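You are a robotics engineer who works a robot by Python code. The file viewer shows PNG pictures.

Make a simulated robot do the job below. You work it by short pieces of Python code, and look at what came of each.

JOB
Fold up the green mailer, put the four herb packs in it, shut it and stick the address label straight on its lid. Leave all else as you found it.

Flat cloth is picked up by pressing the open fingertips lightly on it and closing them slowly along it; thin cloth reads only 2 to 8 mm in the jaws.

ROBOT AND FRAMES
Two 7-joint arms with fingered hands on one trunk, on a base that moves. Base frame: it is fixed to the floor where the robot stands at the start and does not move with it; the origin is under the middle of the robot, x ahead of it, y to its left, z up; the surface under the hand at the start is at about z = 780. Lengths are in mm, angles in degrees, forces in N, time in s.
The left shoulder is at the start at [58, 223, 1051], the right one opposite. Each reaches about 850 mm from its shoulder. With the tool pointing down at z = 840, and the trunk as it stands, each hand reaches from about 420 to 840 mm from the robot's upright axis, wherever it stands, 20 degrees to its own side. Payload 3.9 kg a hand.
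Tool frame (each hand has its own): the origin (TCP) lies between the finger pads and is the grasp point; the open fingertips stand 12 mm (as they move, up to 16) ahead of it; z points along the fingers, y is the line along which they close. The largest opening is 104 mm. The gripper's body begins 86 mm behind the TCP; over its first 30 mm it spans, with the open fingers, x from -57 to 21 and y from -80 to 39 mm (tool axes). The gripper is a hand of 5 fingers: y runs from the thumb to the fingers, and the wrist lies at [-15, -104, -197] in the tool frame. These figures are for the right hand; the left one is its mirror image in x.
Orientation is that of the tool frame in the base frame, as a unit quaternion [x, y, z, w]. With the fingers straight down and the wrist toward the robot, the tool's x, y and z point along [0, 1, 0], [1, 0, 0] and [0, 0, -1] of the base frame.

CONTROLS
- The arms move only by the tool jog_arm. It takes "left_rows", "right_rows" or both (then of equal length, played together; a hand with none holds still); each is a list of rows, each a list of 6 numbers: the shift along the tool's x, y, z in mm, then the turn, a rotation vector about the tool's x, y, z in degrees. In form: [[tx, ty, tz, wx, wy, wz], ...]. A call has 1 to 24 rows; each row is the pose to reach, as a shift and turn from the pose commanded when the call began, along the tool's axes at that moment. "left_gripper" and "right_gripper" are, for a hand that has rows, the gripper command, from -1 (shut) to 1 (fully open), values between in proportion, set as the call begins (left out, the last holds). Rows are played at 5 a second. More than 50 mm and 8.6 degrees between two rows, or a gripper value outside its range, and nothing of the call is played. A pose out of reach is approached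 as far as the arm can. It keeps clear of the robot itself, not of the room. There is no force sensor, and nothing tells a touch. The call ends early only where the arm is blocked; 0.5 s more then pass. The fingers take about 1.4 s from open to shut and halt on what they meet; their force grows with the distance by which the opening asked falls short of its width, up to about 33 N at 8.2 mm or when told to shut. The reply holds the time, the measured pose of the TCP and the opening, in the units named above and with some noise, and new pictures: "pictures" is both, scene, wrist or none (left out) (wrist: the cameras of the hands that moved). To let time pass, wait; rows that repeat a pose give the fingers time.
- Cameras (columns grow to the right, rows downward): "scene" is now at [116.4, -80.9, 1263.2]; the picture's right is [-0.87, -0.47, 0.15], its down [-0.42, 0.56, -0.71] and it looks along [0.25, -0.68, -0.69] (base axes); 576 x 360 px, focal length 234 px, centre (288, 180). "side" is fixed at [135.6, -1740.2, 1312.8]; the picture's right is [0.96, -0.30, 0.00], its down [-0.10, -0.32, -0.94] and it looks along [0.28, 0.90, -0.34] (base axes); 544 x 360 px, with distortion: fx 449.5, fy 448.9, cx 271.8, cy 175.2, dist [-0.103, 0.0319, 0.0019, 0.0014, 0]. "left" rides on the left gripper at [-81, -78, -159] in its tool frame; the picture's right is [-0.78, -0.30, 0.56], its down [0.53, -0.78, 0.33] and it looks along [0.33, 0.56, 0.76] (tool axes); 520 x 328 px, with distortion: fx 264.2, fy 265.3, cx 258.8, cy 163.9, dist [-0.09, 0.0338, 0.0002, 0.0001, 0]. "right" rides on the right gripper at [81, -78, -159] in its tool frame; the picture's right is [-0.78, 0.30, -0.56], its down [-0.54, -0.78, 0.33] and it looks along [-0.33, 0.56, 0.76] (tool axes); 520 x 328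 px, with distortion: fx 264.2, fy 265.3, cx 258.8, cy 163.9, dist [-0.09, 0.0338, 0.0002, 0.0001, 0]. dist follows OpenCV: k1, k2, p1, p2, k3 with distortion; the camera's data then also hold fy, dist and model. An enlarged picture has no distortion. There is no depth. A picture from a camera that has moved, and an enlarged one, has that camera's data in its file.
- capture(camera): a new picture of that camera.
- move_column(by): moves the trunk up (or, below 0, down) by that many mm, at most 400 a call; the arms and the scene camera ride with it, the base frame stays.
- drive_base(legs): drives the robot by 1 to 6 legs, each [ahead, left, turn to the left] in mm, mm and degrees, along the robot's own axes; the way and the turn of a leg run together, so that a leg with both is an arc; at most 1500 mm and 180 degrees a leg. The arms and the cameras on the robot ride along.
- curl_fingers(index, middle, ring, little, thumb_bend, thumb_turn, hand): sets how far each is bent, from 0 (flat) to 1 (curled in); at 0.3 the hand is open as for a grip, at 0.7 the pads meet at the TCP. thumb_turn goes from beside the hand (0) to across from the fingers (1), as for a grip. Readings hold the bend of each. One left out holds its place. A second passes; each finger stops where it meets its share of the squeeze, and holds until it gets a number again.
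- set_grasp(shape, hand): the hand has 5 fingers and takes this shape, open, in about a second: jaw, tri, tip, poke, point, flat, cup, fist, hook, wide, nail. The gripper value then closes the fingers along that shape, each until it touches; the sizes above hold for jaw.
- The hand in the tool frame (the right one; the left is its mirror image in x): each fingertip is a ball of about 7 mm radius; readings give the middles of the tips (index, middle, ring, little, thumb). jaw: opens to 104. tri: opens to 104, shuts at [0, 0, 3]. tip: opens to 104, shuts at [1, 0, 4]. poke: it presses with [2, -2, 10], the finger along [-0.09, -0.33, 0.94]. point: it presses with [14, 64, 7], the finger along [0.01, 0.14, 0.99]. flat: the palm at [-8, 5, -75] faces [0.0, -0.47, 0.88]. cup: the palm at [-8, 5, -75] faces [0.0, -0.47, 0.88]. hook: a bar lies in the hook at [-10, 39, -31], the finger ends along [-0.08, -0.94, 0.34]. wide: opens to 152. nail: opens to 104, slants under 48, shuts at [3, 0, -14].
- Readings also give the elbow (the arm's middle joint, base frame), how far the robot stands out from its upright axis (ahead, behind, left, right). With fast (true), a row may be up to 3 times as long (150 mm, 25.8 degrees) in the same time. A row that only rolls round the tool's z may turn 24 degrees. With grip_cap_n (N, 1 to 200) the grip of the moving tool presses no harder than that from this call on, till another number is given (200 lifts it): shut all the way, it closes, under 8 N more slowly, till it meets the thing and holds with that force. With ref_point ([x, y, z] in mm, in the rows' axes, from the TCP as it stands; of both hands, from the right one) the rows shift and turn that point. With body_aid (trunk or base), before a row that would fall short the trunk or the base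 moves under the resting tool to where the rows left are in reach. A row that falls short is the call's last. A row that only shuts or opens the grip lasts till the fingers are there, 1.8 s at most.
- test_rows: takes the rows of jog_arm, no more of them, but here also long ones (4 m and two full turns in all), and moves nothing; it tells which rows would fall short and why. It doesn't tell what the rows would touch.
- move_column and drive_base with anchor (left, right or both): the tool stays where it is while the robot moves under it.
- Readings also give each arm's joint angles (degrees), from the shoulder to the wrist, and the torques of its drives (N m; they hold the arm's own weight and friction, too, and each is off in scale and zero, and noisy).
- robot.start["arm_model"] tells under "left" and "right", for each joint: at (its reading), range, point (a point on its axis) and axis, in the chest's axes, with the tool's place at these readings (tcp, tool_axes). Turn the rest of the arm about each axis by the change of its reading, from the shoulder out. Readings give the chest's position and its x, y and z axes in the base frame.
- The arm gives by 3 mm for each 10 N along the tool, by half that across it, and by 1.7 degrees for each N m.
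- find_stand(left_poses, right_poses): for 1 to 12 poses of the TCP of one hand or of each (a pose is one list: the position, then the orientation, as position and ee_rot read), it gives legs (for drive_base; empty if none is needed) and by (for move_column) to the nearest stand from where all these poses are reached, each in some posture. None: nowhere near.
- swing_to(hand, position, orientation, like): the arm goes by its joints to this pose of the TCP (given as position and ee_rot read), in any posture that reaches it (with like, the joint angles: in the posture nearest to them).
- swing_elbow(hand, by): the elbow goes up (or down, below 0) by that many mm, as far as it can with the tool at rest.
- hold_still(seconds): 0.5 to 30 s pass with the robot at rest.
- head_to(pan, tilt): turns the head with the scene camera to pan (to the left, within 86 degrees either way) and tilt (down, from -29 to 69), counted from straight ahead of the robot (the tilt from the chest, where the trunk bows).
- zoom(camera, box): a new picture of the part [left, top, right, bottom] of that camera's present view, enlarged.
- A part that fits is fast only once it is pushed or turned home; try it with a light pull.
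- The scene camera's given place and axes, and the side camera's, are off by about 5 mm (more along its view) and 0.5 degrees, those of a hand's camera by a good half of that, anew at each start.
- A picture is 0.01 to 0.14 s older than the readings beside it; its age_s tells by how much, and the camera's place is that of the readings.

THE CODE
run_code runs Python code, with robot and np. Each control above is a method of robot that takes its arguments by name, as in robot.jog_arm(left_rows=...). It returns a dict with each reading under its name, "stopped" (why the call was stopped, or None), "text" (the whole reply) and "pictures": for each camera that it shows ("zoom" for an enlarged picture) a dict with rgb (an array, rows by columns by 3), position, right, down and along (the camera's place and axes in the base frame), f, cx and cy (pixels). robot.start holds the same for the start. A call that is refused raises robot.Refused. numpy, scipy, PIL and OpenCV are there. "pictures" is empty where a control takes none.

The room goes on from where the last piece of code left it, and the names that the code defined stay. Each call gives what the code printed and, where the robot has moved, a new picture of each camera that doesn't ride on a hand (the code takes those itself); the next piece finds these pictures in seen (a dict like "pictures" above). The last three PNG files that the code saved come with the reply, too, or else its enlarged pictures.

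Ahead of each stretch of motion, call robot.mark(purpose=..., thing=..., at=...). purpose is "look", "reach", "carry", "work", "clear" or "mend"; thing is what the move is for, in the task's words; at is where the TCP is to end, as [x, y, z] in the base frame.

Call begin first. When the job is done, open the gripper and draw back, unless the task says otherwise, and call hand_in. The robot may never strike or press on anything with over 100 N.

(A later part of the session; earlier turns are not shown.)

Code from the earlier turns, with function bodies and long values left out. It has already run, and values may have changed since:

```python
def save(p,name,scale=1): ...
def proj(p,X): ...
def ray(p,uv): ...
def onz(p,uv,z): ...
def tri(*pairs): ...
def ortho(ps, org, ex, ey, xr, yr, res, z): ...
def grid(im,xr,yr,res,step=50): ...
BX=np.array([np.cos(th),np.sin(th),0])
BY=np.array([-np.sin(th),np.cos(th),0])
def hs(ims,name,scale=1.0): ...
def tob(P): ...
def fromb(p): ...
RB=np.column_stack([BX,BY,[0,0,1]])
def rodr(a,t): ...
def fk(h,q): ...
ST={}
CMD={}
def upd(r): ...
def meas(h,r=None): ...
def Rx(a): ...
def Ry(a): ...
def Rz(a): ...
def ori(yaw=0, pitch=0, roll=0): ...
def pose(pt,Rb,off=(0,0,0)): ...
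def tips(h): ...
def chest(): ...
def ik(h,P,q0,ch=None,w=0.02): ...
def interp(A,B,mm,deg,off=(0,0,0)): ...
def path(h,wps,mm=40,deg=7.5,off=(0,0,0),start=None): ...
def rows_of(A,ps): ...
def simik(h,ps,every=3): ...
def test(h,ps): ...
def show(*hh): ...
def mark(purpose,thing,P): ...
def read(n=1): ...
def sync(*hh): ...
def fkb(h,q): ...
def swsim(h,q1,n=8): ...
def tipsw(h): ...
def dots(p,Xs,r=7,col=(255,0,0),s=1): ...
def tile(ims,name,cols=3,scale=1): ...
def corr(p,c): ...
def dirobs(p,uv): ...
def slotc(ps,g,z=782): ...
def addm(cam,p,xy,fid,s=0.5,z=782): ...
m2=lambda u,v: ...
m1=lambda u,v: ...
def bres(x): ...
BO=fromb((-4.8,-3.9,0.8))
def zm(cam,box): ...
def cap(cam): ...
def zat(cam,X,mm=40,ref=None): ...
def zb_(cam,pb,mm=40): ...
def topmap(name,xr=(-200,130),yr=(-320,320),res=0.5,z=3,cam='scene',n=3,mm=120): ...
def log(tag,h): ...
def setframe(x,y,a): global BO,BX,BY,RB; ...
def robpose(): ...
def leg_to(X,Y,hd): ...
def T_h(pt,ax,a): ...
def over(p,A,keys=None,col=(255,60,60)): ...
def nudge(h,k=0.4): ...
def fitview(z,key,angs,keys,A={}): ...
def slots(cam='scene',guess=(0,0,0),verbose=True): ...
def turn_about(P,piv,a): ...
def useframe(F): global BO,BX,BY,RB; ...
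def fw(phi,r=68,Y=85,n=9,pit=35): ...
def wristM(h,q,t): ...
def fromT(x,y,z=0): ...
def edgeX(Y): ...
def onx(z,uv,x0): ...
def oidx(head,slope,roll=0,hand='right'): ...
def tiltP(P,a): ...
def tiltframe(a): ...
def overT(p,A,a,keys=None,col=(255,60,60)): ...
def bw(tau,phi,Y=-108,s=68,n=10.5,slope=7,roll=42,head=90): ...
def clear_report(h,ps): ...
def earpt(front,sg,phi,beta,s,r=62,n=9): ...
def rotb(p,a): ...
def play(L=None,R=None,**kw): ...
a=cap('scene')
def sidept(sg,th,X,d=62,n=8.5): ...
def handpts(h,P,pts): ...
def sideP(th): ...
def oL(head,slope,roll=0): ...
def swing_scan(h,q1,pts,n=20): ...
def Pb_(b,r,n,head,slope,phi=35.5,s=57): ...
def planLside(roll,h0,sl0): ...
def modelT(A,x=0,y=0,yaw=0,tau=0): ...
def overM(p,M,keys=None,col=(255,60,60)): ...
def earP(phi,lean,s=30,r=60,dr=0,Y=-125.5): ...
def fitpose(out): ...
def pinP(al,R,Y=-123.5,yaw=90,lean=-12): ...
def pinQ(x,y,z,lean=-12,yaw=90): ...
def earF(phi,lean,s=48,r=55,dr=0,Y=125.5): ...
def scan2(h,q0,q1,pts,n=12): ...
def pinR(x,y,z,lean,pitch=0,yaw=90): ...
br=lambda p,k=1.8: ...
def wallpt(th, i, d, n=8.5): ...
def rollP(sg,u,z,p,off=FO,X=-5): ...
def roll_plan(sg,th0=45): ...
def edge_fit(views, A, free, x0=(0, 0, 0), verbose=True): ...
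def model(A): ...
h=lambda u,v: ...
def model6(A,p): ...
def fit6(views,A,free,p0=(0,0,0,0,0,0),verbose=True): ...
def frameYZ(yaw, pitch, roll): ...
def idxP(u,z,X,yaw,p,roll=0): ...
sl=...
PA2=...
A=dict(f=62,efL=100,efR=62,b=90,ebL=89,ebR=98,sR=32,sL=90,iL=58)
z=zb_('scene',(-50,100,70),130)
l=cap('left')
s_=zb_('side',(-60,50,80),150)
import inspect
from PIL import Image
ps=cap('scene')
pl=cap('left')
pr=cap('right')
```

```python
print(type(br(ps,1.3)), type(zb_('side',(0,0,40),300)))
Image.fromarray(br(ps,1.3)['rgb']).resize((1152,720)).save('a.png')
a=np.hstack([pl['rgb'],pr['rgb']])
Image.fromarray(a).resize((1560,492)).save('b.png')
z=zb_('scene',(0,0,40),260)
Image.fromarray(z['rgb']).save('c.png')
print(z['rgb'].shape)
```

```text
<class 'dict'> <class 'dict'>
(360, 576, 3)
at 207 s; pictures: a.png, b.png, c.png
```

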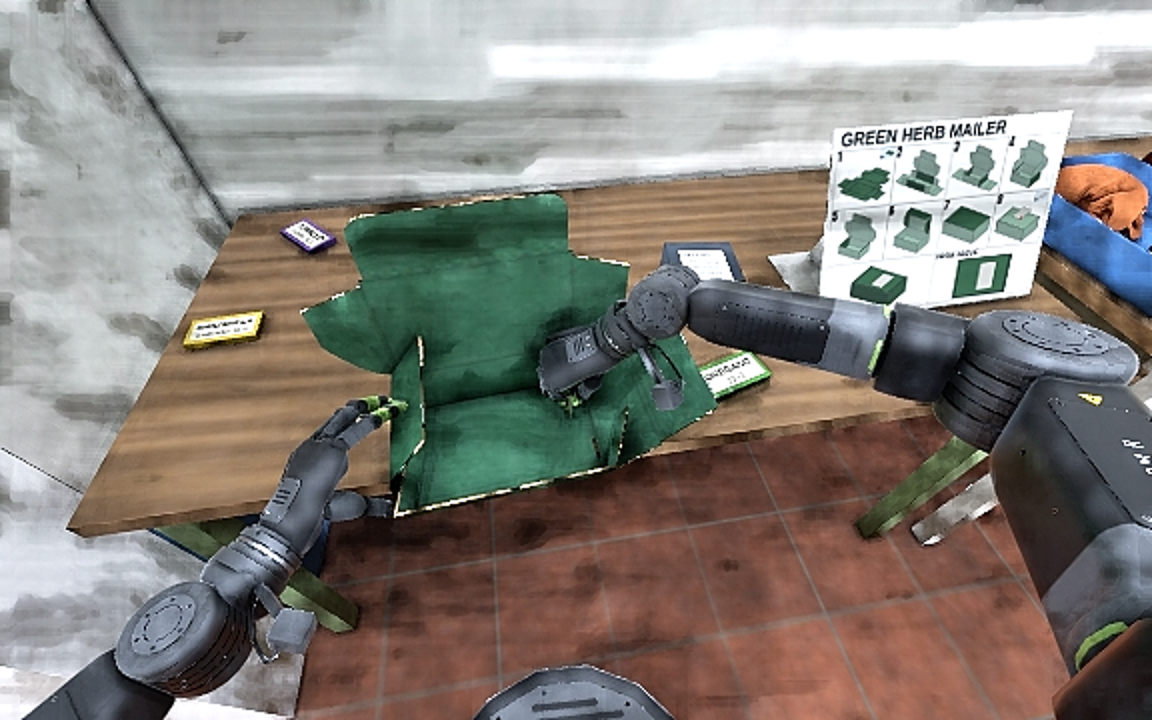

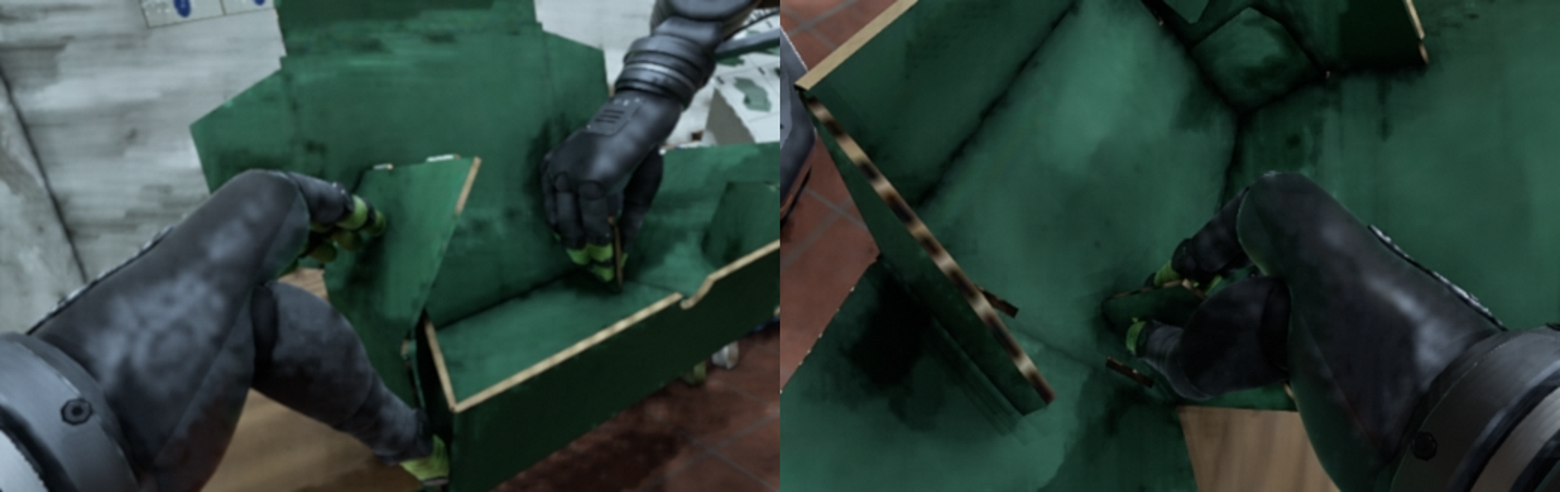

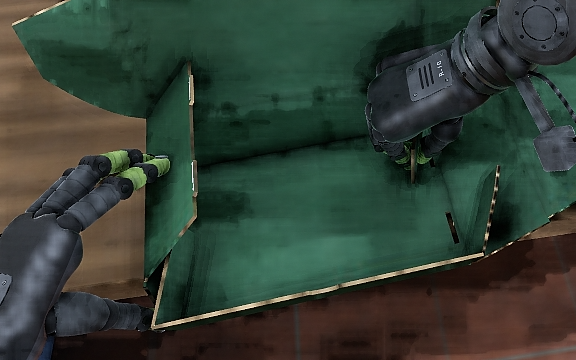

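```python
A0=dict(f=60,b=90,l=0,t=0,efL=85,efR=62,ebL=88,ebR=98,dL=0,dR=0,sL=85,sR=32,iL=38,iR=0)
M=model(A0)
for k,v in M.items():
    print(k, np.round(np.array([tob(x) for x in v]),0).tolist() if k!='slot' else v)
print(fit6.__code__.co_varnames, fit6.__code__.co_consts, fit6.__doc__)
import dis
```

```text
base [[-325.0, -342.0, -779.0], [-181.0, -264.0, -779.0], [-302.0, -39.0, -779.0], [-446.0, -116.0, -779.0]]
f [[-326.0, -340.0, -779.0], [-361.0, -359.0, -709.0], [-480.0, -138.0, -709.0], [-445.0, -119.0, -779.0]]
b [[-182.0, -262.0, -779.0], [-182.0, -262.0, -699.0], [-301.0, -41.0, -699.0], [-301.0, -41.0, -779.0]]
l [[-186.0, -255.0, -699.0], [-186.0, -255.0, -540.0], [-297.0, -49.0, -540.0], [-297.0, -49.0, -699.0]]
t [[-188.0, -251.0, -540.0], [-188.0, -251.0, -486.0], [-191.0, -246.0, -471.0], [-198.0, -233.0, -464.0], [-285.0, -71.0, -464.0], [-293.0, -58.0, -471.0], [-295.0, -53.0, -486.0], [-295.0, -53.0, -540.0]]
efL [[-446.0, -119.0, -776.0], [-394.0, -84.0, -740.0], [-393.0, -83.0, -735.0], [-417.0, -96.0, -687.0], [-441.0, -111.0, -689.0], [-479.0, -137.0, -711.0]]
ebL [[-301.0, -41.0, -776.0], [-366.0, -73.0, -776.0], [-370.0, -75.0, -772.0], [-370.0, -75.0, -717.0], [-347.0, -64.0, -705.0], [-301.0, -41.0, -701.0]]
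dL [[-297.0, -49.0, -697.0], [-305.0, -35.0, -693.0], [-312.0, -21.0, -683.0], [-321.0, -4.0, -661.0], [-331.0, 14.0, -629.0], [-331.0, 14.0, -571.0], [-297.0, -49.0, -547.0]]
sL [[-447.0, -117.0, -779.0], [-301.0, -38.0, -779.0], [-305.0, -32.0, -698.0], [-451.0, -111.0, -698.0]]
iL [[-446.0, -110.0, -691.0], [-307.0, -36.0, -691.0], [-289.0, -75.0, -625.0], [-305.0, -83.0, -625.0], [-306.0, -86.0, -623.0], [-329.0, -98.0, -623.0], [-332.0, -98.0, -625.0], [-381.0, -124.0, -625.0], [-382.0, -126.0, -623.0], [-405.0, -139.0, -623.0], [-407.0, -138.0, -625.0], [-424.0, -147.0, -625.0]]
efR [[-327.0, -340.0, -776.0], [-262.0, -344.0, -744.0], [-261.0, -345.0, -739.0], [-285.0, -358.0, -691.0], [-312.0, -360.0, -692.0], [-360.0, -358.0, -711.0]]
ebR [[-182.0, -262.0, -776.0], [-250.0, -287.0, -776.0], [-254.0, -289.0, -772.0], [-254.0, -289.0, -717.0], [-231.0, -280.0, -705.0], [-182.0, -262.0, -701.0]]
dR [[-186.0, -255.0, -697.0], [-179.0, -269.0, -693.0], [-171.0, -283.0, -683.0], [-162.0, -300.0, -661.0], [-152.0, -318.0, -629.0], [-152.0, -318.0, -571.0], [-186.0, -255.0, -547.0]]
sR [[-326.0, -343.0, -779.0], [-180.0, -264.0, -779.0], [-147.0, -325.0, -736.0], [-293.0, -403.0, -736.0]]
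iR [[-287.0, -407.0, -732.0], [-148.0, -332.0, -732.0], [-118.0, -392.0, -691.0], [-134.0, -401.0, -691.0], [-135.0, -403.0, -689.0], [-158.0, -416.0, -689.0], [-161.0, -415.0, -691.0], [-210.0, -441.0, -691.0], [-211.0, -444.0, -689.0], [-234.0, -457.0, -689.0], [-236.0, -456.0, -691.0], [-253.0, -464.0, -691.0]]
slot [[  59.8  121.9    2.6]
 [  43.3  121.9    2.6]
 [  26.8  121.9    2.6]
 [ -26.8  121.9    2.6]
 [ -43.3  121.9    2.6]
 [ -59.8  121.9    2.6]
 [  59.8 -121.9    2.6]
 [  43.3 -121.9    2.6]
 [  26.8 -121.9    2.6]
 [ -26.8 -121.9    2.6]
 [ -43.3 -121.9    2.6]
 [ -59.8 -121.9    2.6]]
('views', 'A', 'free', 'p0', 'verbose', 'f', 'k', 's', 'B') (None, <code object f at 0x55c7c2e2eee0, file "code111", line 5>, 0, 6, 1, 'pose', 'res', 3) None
at 207 s; pictures: none, as the robot has not moved
```

```python
for k,v in M.items():
    if k!='slot': print(k, np.round(np.array(v),0).tolist())
z1=zb_('scene',(-70,90,60),110); z2=zb_('scene',(-60,-120,40),110); z3=zb_('scene',(80,0,250),300)
Image.fromarray(br(z1,1.5)['rgb']).resize((1152,720),Image.LANCZOS).save('a.png')
Image.fromarray(br(z2,1.5)['rgb']).resize((1152,720),Image.LANCZOS).save('b.png')
Image.fromarray(br(z3,1.5)['rgb']).resize((1152,720),Image.LANCZOS).save('c.png')
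```

```text
base [[-82.0, -128.0, 2.0], [82.0, -128.0, 2.0], [82.0, 128.0, 2.0], [-82.0, 128.0, 2.0]]
f [[-82.0, -126.0, 2.0], [-122.0, -126.0, 72.0], [-122.0, 126.0, 72.0], [-82.0, 126.0, 2.0]]
b [[82.0, -126.0, 2.0], [82.0, -126.0, 82.0], [82.0, 126.0, 82.0], [82.0, 126.0, 2.0]]
l [[82.0, -117.0, 82.0], [82.0, -117.0, 240.0], [82.0, 117.0, 240.0], [82.0, 117.0, 82.0]]
t [[82.0, -112.0, 240.0], [82.0, -112.0, 295.0], [82.0, -107.0, 310.0], [82.0, -92.0, 316.0], [82.0, 92.0, 316.0], [82.0, 107.0, 310.0], [82.0, 112.0, 295.0], [82.0, 112.0, 240.0]]
efL [[-83.0, 126.0, 5.0], [-21.0, 132.0, 41.0], [-19.0, 132.0, 46.0], [-47.0, 132.0, 94.0], [-74.0, 130.0, 92.0], [-121.0, 126.0, 69.0]]
ebL [[81.0, 126.0, 5.0], [9.0, 128.0, 5.0], [5.0, 128.0, 9.0], [5.0, 128.0, 64.0], [30.0, 127.0, 76.0], [82.0, 126.0, 80.0]]
dL [[82.0, 117.0, 84.0], [82.0, 133.0, 88.0], [82.0, 149.0, 98.0], [82.0, 168.0, 120.0], [82.0, 188.0, 152.0], [82.0, 188.0, 210.0], [82.0, 117.0, 234.0]]
sL [[-83.0, 128.0, 2.0], [83.0, 128.0, 2.0], [83.0, 135.0, 83.0], [-83.0, 135.0, 83.0]]
iL [[-79.0, 133.0, 89.0], [79.0, 133.0, 89.0], [76.0, 90.0, 156.0], [58.0, 90.0, 156.0], [56.0, 89.0, 158.0], [30.0, 89.0, 158.0], [28.0, 90.0, 156.0], [-28.0, 90.0, 156.0], [-30.0, 89.0, 158.0], [-56.0, 89.0, 158.0], [-58.0, 90.0, 156.0], [-76.0, 90.0, 156.0]]
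efR [[-83.0, -126.0, 5.0], [-28.0, -160.0, 37.0], [-27.0, -161.0, 42.0], [-54.0, -161.0, 89.0], [-79.0, -150.0, 89.0], [-121.0, -126.0, 69.0]]
ebR [[81.0, -126.0, 5.0], [10.0, -115.0, 5.0], [6.0, -115.0, 9.0], [6.0, -115.0, 64.0], [31.0, -118.0, 76.0], [82.0, -126.0, 80.0]]
dR [[82.0, -117.0, 84.0], [82.0, -133.0, 88.0], [82.0, -149.0, 98.0], [82.0, -168.0, 120.0], [82.0, -188.0, 152.0], [82.0, -188.0, 210.0], [82.0, -117.0, 234.0]]
sR [[-83.0, -128.0, 1.0], [83.0, -128.0, 1.0], [83.0, -197.0, 45.0], [-83.0, -197.0, 45.0]]
iR [[-79.0, -203.0, 48.0], [79.0, -203.0, 48.0], [76.0, -270.0, 90.0], [58.0, -270.0, 90.0], [56.0, -272.0, 92.0], [30.0, -272.0, 92.0], [28.0, -270.0, 90.0], [-28.0, -270.0, 90.0], [-30.0, -272.0, 92.0], [-56.0, -272.0, 92.0], [-58.0, -270.0, 90.0], [-76.0, -270.0, 90.0]]
at 207 s; pictures: a.png, b.png, c.png
```

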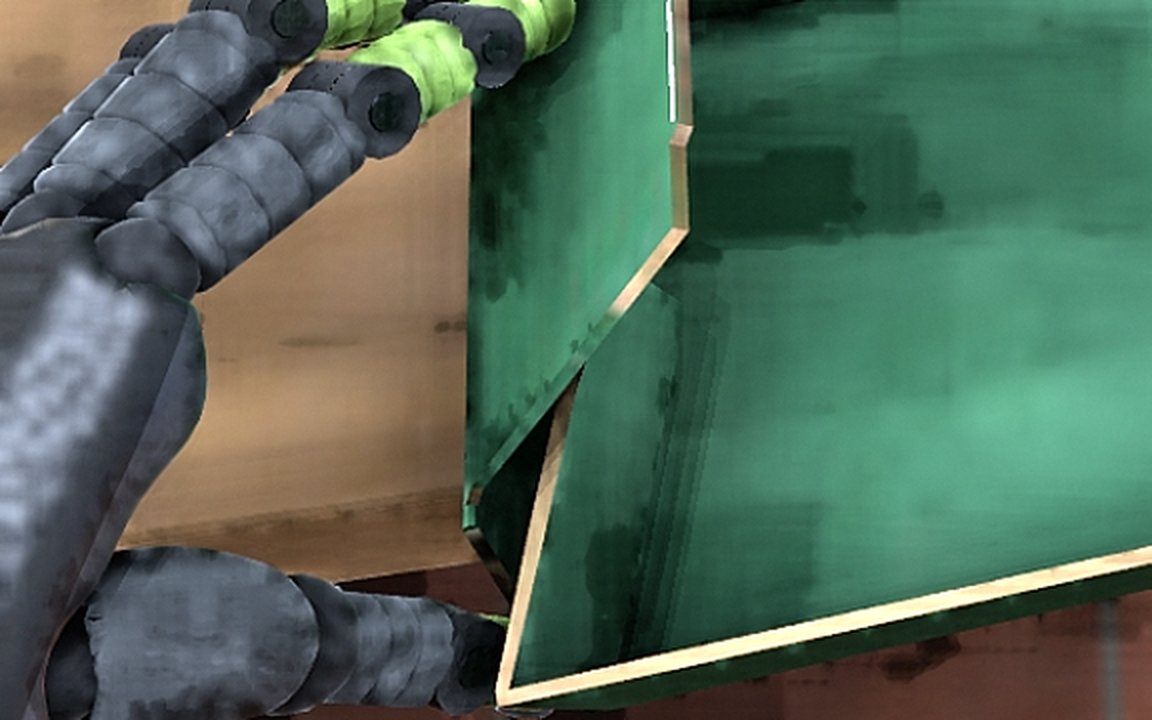

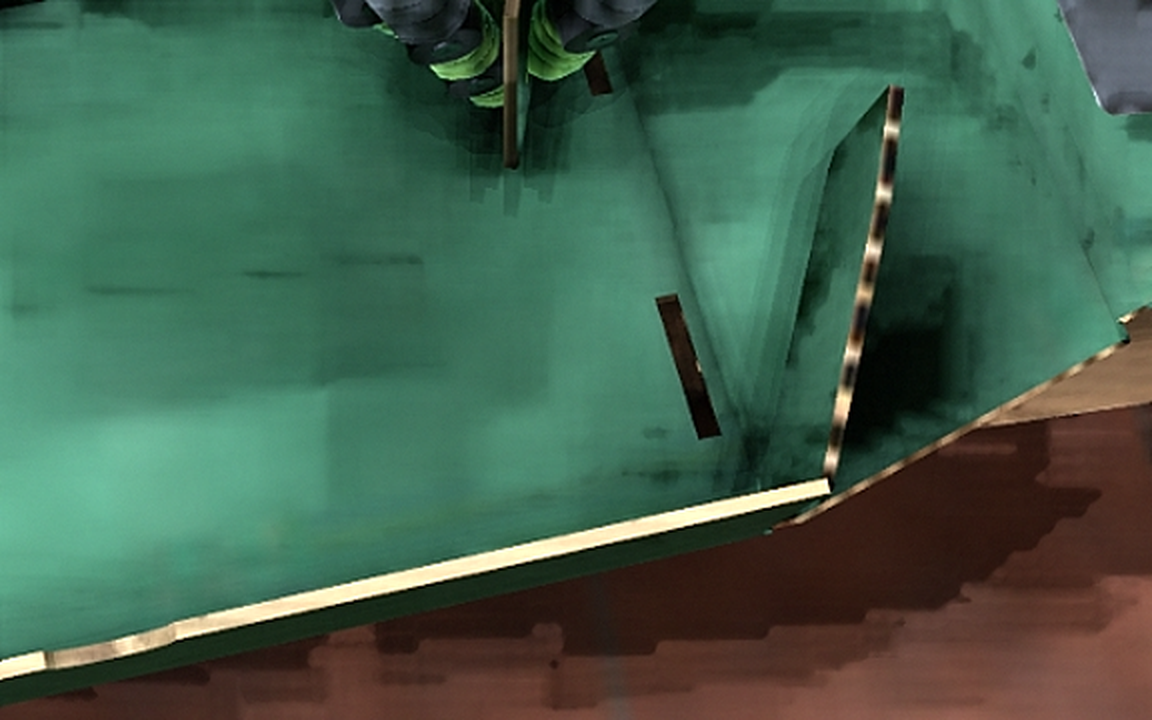

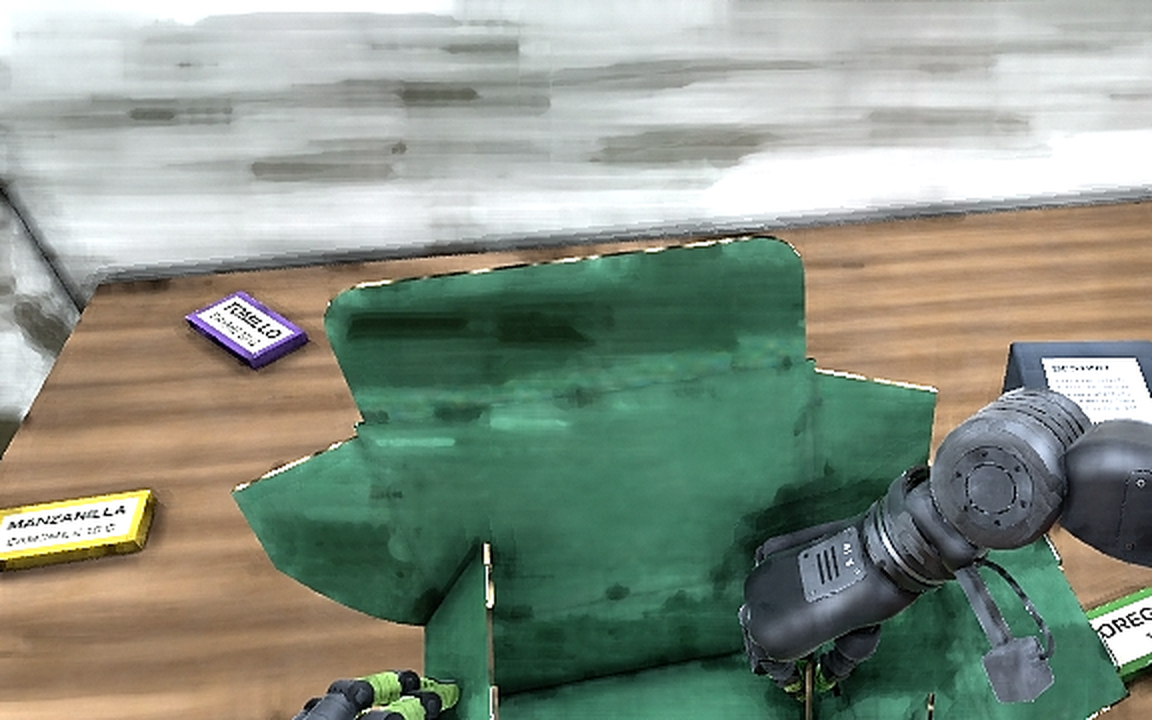

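```python
from scipy.optimize import least_squares
from scipy.spatial.transform import Rotation as Rot
def fitb(obs, A, free, p0=(0,0,0), six=False, verbose=True):
    """obs: list of (pic, key, idx, (u,v) in 2x picture px). pose: dx,dy,yaw in current box frame"""
    def mk(x):
        B=dict(A); n=6 if six else 3
        for k,v in zip(free,x[n:]): B[k]=v
        M=model(B)
        if six:
            R=Rot.from_euler('ZYX',[x[2],x[4],x[5]],degrees=True).as_matrix(); t=np.array([x[0],x[1],x[3]])
        else:
            R=Rot.from_euler('Z',x[2],degrees=True).as_matrix(); t=np.array([x[0],x[1],0])
        return B,{k:np.array(v)@R.T+t for k,v in M.items()}
    def f(x):
        B,M=mk(x); r=[]
        for p,k,i,uv in obs:
            P=fromb(M[k][i]); q=np.array(proj(p,P)).ravel()[:2]
            d=np.linalg.norm(P-np.array(p['position']))
            r+=list((q-(np.array(uv)/2.0-0.25))*d/p['f'])
        return np.array(r)
    x0=list(p0)+([0,0,0] if six else [])+[A[k] for k in free]
    s=least_squares(f,x0,loss='soft_l1',f_scale=2)
    B,M=mk(s.x)
    if verbose:
        print('pose',np.round(s.x[:6 if six else 3],1),{k:round(B[k],1) for k in free}); print('res',np.round(s.fun.reshape(-1,2),1).tolist())
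    return s.x,B,M
obs=[(z2,'slot',9,(667,297)),(z2,'slot',11,(710,436)),(z2,'slot',8,(603,94)),(z2,'f',1,(829,485)),(z2,'sR',3,(1127,341)),
     (z1,'f',2,(503,697)),(z1,'sL',3,(468,526)),(z1,'iL',11,(683,232)),
     (z3,'dL',5,(234,491)),(z3,'dR',5,(936,390)),(z3,'l',1,(810,360)),(z3,'l',2,(358,428)),(z3,'iL',2,(486,545))]
x,B,M=fitb(obs,A0,['f','b','sL','iL','sR'])
x6,B6,M6=fitb(obs,A0,['f','b','sL','iL','sR'],six=True)
```

```text
pose [-15.3 -19.    7.7] {'f': np.float64(67.6), 'b': np.float64(90.1), 'sL': np.float64(89.6), 'iL': np.float64(40.0), 'sR': np.float64(34.8)}
res [[0.2, 0.1], [0.2, -0.1], [0.1, -0.5], [0.6, -0.3], [-0.1, 0.1], [-1.6, 0.3], [-0.3, 0.5], [-0.3, 0.2], [-0.7, 1.3], [-0.6, -1.2], [1.9, 0.6], [0.3, -1.2], [0.6, -1.1]]
pose [-14.4 -19.    7.7  -1.4   0.   -0.1] {'f': np.float64(67.4), 'b': np.float64(90.0), 'sL': np.float64(89.4), 'iL': np.float64(40.1), 'sR': np.float64(34.2)}
res [[-0.0, 0.1], [-0.0, -0.2], [-0.0, -0.5], [0.3, -0.2], [-0.2, 0.3], [-1.1, 0.2], [-0.1, 0.4], [-0.4, 0.3], [0.2, 1.5], [-1.3, -1.1], [1.4, 0.7], [0.8, -1.0], [0.5, -0.6]]
at 207 s; pictures: none, as the robot has not moved
```

```python
exp=fromb((-15.0,-19.0,0)); 
setframe(-15.0,-19.0,7.7)
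print(exp,BO,BX,BY)
show()
print('edge',[round(float(edgeX(y)),1) for y in (-128,0,128)], robpose())
zl=zb_('left',(-100,126,45),70)
Image.fromarray(br(zl,2.0)['rgb']).resize((1040,656),Image.LANCZOS).save('a.png')
zs=zb_('side',(-40,60,60),200)
Image.fromarray(br(zs,1.5)['rgb']).resize((1088,720),Image.LANCZOS).save('b.png')
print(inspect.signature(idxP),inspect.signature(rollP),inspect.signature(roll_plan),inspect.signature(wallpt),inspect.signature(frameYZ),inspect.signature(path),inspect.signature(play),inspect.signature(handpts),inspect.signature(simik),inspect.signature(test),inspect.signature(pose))
print(CMD['left'])
```

```text
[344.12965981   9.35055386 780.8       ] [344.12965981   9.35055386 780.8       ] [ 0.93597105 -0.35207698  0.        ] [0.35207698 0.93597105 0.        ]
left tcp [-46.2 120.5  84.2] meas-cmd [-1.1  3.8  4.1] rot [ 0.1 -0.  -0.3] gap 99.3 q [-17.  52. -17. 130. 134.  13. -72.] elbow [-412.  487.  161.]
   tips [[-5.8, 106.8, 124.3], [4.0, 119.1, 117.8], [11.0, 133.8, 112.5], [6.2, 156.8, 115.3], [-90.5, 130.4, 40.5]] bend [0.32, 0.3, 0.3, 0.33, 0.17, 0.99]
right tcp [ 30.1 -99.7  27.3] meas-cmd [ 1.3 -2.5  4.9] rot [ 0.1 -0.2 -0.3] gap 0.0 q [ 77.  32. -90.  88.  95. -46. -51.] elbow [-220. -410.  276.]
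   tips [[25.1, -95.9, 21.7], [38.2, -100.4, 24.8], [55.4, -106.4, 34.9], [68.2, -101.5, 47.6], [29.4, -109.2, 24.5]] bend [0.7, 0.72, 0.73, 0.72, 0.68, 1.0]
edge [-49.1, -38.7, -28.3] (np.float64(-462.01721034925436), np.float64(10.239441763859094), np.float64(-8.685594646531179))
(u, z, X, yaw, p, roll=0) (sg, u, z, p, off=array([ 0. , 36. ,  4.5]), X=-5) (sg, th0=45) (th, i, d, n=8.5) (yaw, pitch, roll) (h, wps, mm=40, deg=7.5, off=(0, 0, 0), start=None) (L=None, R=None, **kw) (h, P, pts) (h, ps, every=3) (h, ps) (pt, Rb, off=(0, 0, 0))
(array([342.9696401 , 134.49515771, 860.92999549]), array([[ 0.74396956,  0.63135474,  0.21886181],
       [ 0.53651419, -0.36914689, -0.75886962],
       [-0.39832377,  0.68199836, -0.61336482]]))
at 207 s; pictures: a.png, b.png
```

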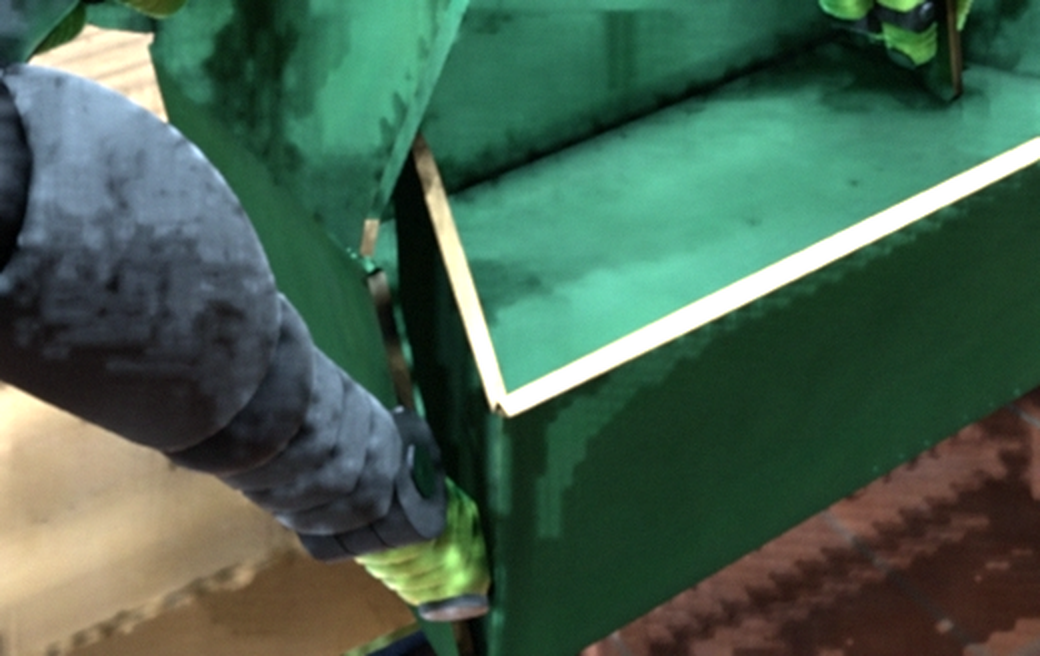

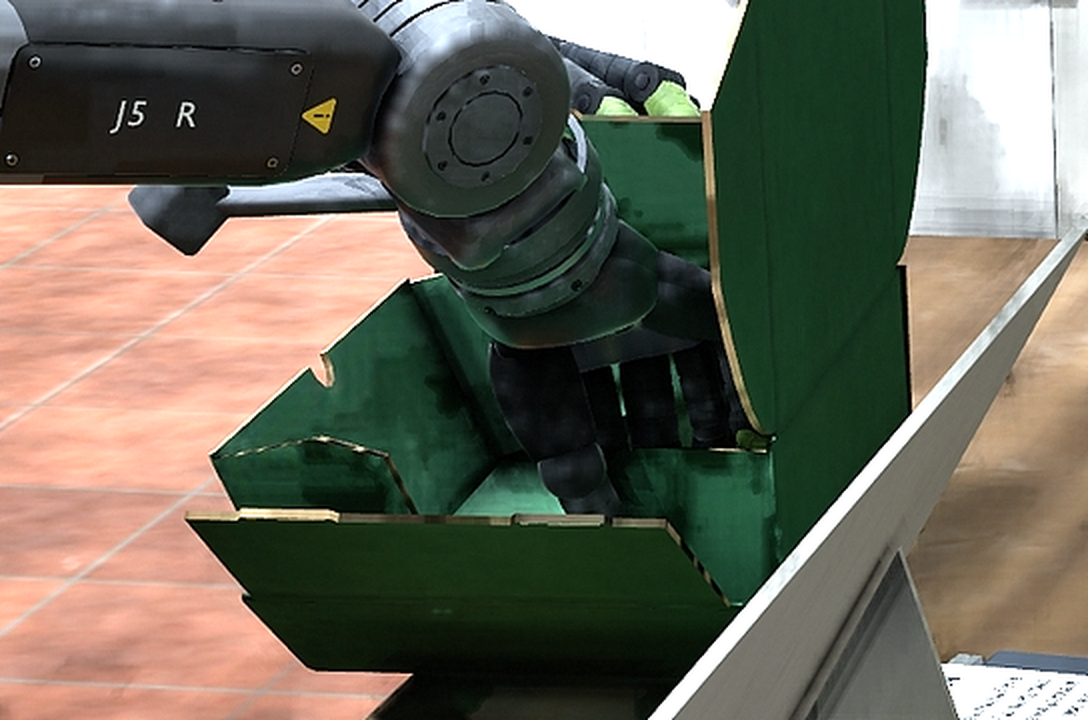

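```python
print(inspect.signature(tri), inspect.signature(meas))
P,R=meas('left') if isinstance(meas('left'),tuple) else (None,None)
def totool(h,Pw):
    P,R=meas(h); return (np.array(Pw)-P)@R
for nm,a,b in [('IP',(425,470),(483,667)),('MCP',(215,335),(255,628)),('CMC',(40,200),(110,635))]:
    r=tri((zl,np.array(a)/2),(z1,np.array(b)/2))
    X=r[0] if isinstance(r,tuple) else r
    print(nm,r[1] if isinstance(r,tuple) else '',np.round(tob(X),1),np.round(totool('left',X),1))
print(np.round([totool('left',t) for t in tipsw('left')],1))
print(ST.keys() if isinstance(ST,dict) else type(ST))
```

```text
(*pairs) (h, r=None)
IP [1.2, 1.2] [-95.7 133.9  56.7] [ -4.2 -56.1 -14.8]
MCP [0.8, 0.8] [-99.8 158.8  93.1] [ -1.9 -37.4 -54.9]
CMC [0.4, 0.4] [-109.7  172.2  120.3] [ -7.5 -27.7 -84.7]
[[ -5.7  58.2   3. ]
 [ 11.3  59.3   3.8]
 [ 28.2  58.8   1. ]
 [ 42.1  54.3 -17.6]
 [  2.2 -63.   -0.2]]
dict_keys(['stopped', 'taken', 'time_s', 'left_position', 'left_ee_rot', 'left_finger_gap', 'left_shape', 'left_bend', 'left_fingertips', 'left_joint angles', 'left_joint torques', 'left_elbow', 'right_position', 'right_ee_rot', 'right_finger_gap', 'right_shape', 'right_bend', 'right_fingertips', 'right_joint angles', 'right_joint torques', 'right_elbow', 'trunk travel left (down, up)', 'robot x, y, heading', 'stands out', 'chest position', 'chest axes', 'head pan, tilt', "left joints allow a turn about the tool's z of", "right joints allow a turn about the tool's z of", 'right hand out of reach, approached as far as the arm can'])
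at 207 s; pictures: none, as the robot has not moved
```

```python
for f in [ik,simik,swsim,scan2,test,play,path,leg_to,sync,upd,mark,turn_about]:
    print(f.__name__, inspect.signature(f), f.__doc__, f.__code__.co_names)
am=robot.start['arm_model']['left']
print(am if not isinstance(am,dict) else {k:(v if k!='joints' else [(j['at'],j['range']) for j in v]) for k,v in am.items()})
print(ST['chest position'],ST['chest axes'],ST['trunk travel left (down, up)'],ST['left_joint torques'])
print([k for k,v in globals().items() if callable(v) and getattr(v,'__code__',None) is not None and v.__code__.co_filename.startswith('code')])
```

```text
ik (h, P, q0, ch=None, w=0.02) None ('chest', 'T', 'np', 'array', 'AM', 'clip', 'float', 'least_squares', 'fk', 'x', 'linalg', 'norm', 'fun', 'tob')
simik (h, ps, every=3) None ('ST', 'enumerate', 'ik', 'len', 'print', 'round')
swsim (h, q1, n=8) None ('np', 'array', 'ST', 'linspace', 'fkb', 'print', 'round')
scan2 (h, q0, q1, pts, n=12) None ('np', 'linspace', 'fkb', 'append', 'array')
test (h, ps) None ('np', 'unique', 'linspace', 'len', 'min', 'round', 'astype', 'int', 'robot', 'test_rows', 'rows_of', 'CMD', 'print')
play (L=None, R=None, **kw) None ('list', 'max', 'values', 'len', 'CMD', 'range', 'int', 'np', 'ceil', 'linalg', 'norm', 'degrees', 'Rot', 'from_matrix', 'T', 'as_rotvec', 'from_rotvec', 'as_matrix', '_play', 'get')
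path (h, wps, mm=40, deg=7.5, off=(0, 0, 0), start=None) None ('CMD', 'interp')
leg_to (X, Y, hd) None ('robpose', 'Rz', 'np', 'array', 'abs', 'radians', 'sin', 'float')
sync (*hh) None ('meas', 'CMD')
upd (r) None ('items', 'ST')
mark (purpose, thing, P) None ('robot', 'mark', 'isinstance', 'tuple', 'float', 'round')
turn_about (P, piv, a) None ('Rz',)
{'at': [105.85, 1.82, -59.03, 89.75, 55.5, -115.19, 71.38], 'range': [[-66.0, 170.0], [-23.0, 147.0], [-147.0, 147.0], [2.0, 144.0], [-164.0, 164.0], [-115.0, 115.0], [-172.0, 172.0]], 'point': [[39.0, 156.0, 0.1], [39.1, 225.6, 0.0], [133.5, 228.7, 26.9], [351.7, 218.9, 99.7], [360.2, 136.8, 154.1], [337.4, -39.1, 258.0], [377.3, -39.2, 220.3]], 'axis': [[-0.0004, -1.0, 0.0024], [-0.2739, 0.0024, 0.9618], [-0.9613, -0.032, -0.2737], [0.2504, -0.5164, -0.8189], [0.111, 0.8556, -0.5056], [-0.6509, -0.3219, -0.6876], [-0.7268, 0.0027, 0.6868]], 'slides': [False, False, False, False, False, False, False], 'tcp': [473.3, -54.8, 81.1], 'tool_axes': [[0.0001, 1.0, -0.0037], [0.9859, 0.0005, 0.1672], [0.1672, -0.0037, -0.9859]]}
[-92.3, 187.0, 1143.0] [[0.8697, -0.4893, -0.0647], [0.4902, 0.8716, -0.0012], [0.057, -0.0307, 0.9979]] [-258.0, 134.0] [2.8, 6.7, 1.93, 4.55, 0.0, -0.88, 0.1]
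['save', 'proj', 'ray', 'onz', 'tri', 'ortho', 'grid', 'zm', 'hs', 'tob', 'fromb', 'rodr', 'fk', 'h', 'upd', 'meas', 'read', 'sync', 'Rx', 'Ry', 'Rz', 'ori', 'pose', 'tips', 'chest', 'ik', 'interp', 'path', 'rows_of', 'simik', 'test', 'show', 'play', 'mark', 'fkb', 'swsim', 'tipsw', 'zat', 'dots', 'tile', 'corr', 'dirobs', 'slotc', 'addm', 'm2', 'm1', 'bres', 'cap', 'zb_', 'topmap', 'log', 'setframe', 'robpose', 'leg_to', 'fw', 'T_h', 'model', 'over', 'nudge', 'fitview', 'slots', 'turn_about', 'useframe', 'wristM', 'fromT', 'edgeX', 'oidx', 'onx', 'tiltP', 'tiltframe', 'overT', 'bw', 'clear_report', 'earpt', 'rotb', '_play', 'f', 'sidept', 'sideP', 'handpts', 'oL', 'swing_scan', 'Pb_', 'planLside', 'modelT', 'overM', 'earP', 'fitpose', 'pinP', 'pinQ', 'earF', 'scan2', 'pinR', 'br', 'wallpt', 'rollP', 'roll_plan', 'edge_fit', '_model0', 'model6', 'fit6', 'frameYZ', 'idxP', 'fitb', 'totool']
at 207 s; pictures: none, as the robot has not moved
```

```python
def unit(v): v=np.array(v,float); return v/np.linalg.norm(v)
def handP(T,I,zd,h='left'):
    """pose with thumb tip centre T and index tip centre I (box frame); returns pose, gap"""
    T=np.array(T,float); I=np.array(I,float); L=np.linalg.norm(I-T)
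    ix=-6.0 if h=='left' else 6.0
    sp=np.sqrt(L*L-37); a=unit([ix,sp,1.0]); b=unit(I-T)
    def tri_(a,z): 
        c=unit(np.array(z)-a*np.dot(a,z)); return np.array([a,c,np.cross(a,c)]).T
    Rb=tri_(b,zd)@tri_(a,[0,0,1.0]).T
    return pose(I,Rb,(ix,(sp-1)/2,3.5)), sp-14
print([ (i,np.round(wallpt(90,i,d),1).tolist()) for i in (40,60,75,90,105,120) for d in (40,)])
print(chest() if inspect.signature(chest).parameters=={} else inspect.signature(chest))
seq=[((-119,126,41),(-35,104,122),(0.47,-0.63,-0.61)),
     ((-124,88,50),(-36,100,121),(0.55,-0.45,-0.70)),
     ((-113,85,56),(-37,98,120),(0.55,-0.35,-0.75)),
     ((-84,84,65),(-38,94,116),(0.55,-0.25,-0.8)),
     ((-84,84,65),(-38,83,96),(0.5,-0.1,-0.85)),
     ((-84,84,65),(-38,82,84),(0.4,0.0,-0.9))]
PP=[handP(*s) for s in seq]
print([round(g) for _,g in PP])
ps_=path('left',[p for p,_ in PP])
print(len(ps_)); simik('left',ps_,2)
```

```text
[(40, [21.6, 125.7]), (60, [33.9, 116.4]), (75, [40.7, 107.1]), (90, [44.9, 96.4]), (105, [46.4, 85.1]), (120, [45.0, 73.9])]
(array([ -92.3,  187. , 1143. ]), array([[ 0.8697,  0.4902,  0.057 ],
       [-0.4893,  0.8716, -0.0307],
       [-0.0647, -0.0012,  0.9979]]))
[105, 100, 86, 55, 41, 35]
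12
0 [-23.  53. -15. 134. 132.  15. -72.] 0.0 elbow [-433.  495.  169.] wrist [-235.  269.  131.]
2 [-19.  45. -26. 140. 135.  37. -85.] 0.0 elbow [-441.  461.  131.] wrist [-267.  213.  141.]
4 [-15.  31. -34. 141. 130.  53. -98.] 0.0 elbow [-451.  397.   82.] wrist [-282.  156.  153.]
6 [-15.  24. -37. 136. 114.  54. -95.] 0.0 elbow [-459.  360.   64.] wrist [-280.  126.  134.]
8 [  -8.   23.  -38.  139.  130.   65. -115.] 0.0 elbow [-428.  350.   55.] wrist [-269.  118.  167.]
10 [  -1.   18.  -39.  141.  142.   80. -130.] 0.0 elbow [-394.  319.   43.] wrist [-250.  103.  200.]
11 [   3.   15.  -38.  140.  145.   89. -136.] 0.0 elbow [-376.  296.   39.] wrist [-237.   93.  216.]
at 207 s; pictures: none, as the robot has not moved
```

```python
Rb_=RB.T@CMD['left'][1] if RB.shape==(3,3) else None
P1=pose((-35,105,123),Rb_,(-6,59,3))
print(np.round(tob(P1[0]),1), np.round(tob(CMD['left'][0]),1))
mark('mend','mailer: free the left thumb from the front corner',P1)
r=play(L=path('left',[P1],mm=12))
show()
z1=zb_('scene',(-70,90,60),110); z2=zb_('scene',(-60,-120,40),110)
Image.fromarray(br(z1,1.5)['rgb']).resize((1152,720),Image.LANCZOS).save('a.png')
Image.fromarray(br(z2,1.5)['rgb']).resize((1152,720),Image.LANCZOS).save('b.png')
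zl=zb_('left',(-100,126,55),80)
Image.fromarray(br(zl,2.0)['rgb']).resize((1040,656),Image.LANCZOS).save('c.png')
```

```text
[-75.9 118.8  82.2] [-45.1 116.7  80.1]
left tcp [-76.3 119.2  82.9] meas-cmd [-0.4  0.5  0.7] rot [-0.4 -0.3  0.2] gap 95.3 q [-26.  49. -12. 134. 128.  12. -71.] elbow [-450.  483.  161.]
   tips [[-41.1, 106.7, 115.5], [-26.2, 118.5, 116.8], [-19.3, 133.3, 111.4], [-24.3, 156.2, 114.5], [-115.0, 120.5, 46.3]] bend [0.37, 0.3, 0.3, 0.33, 0.34, 0.98]
right tcp [ 28.5 -97.9  26.3] meas-cmd [-0.4 -0.7  3.9] rot [ 0.2 -0.2 -0. ] gap 0.0 q [ 77.  32. -90.  88.  95. -46. -50.] elbow [-220. -410.  276.]
   tips [[23.4, -94.1, 20.7], [40.0, -98.5, 24.8], [53.4, -102.7, 34.1], [66.7, -101.1, 47.1], [27.8, -107.4, 23.5]] bend [0.7, 0.72, 0.73, 0.72, 0.68, 1.0]
at 210 s; pictures: scene, side, a.png, b.png, c.png
```

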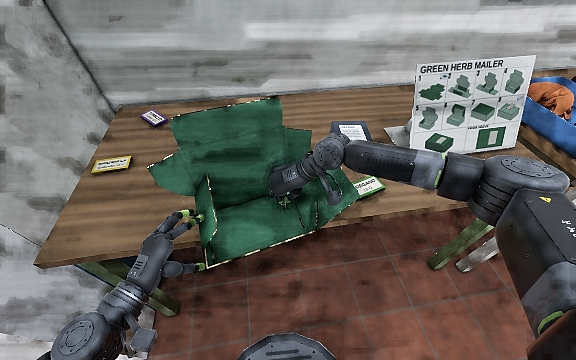

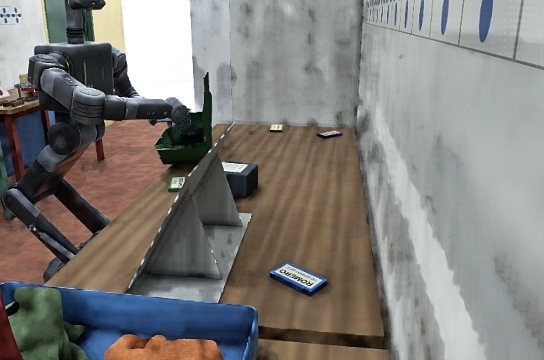

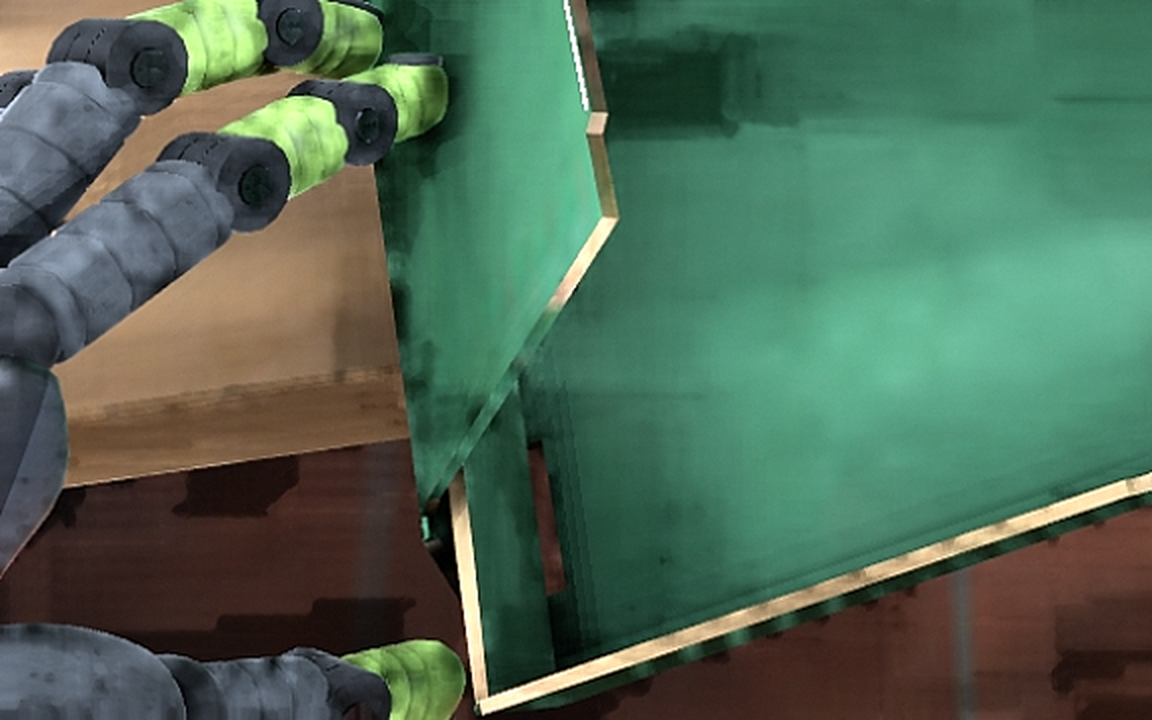

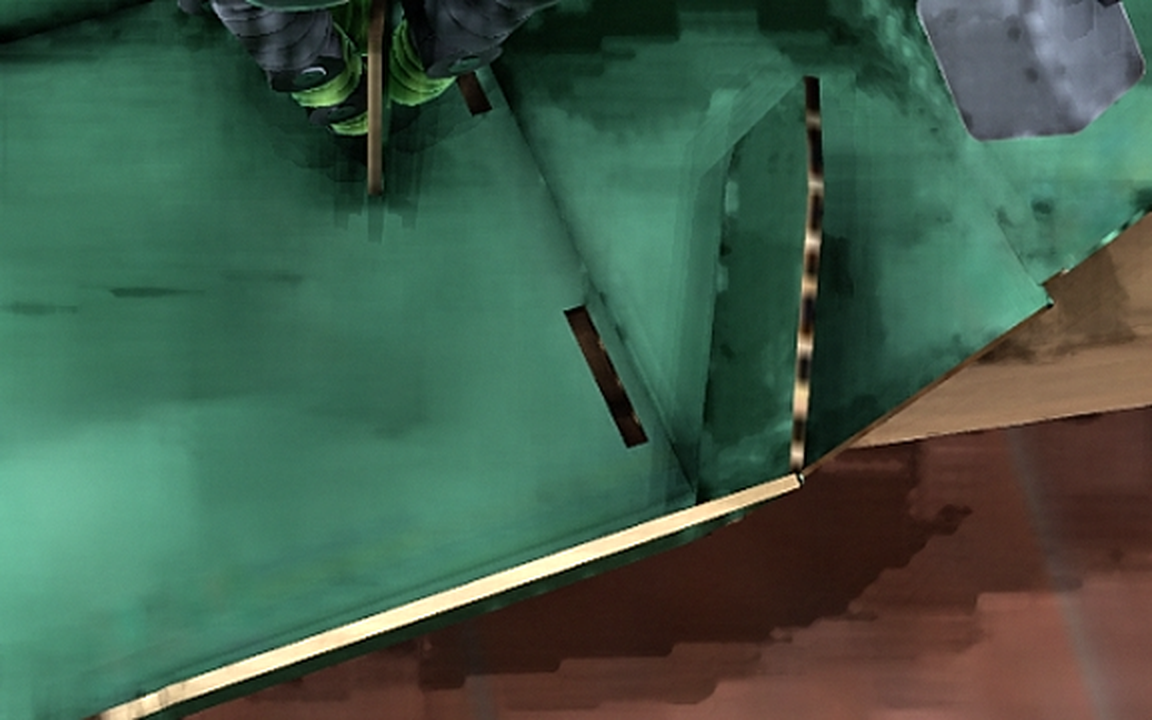

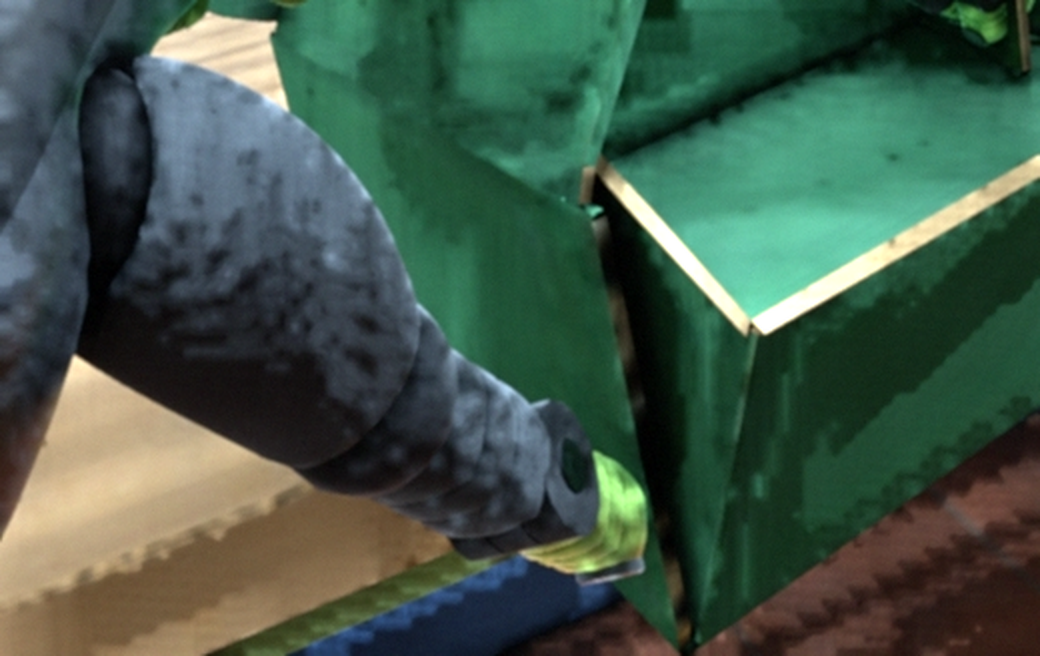

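```python
z3=zb_('scene',(80,0,250),300)
Image.fromarray(br(z3,1.5)['rgb']).resize((1152,720),Image.LANCZOS).save('c.png')
obs=[(z2,'slot',9,(574,309)),(z2,'slot',11,(637,445)),(z2,'slot',8,(482,113)),(z2,'f',1,(800,479)),(z2,'sR',3,(1050,303)),
     (z1,'f',2,(480,706)),(z1,'sL',3,(428,545)),(z1,'iL',11,(611,218)),(z1,'slot',3,(533,443)),(z1,'slot',5,(556,593))]
A1=dict(B); x,B,M=fitb(obs,A1,['f','sL','iL','sR'],p0=(-15,-5,8))
x6,B6,M6=fitb(obs,A1,['f','sL','iL','sR'],p0=(-15,-5,8),six=True)
for nm,p in dict(oregano=(-110,-395,0),disp=(35,-338,0),TO=(0,0,0),TOx=(100,0,0),manz=(105,420,0)).items(): print(nm,np.round(tob(fromT(*p)),0))
```

```text
pose [-14.6  -6.4   6.6] {'f': np.float64(67.6), 'sL': np.float64(89.5), 'iL': np.float64(36.3), 'sR': np.float64(36.0)}
res [[0.4, 0.2], [0.2, -0.4], [0.1, -0.6], [0.1, -0.3], [-0.3, 0.5], [-0.1, 0.2], [-0.0, -0.8], [-0.0, 0.8], [-0.3, 0.7], [-0.0, -0.4]]
pose [-14.5  -6.4   6.6  -0.5   0.2   0.1] {'f': np.float64(67.4), 'sL': np.float64(89.3), 'iL': np.float64(36.5), 'sR': np.float64(35.8)}
res [[0.3, 0.3], [0.1, -0.4], [-0.0, -0.3], [0.2, -0.3], [-0.3, 0.5], [0.1, 0.2], [-0.1, -0.9], [-0.0, 0.4], [-0.2, 0.8], [0.1, -0.3]]
oregano [  32. -358.    0.]
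disp [ 181. -314.    0.]
TO [176.  26.   0.]
TOx [275.  17.   0.]
manz [317. 435.   0.]
at 213 s; pictures: c.png
```

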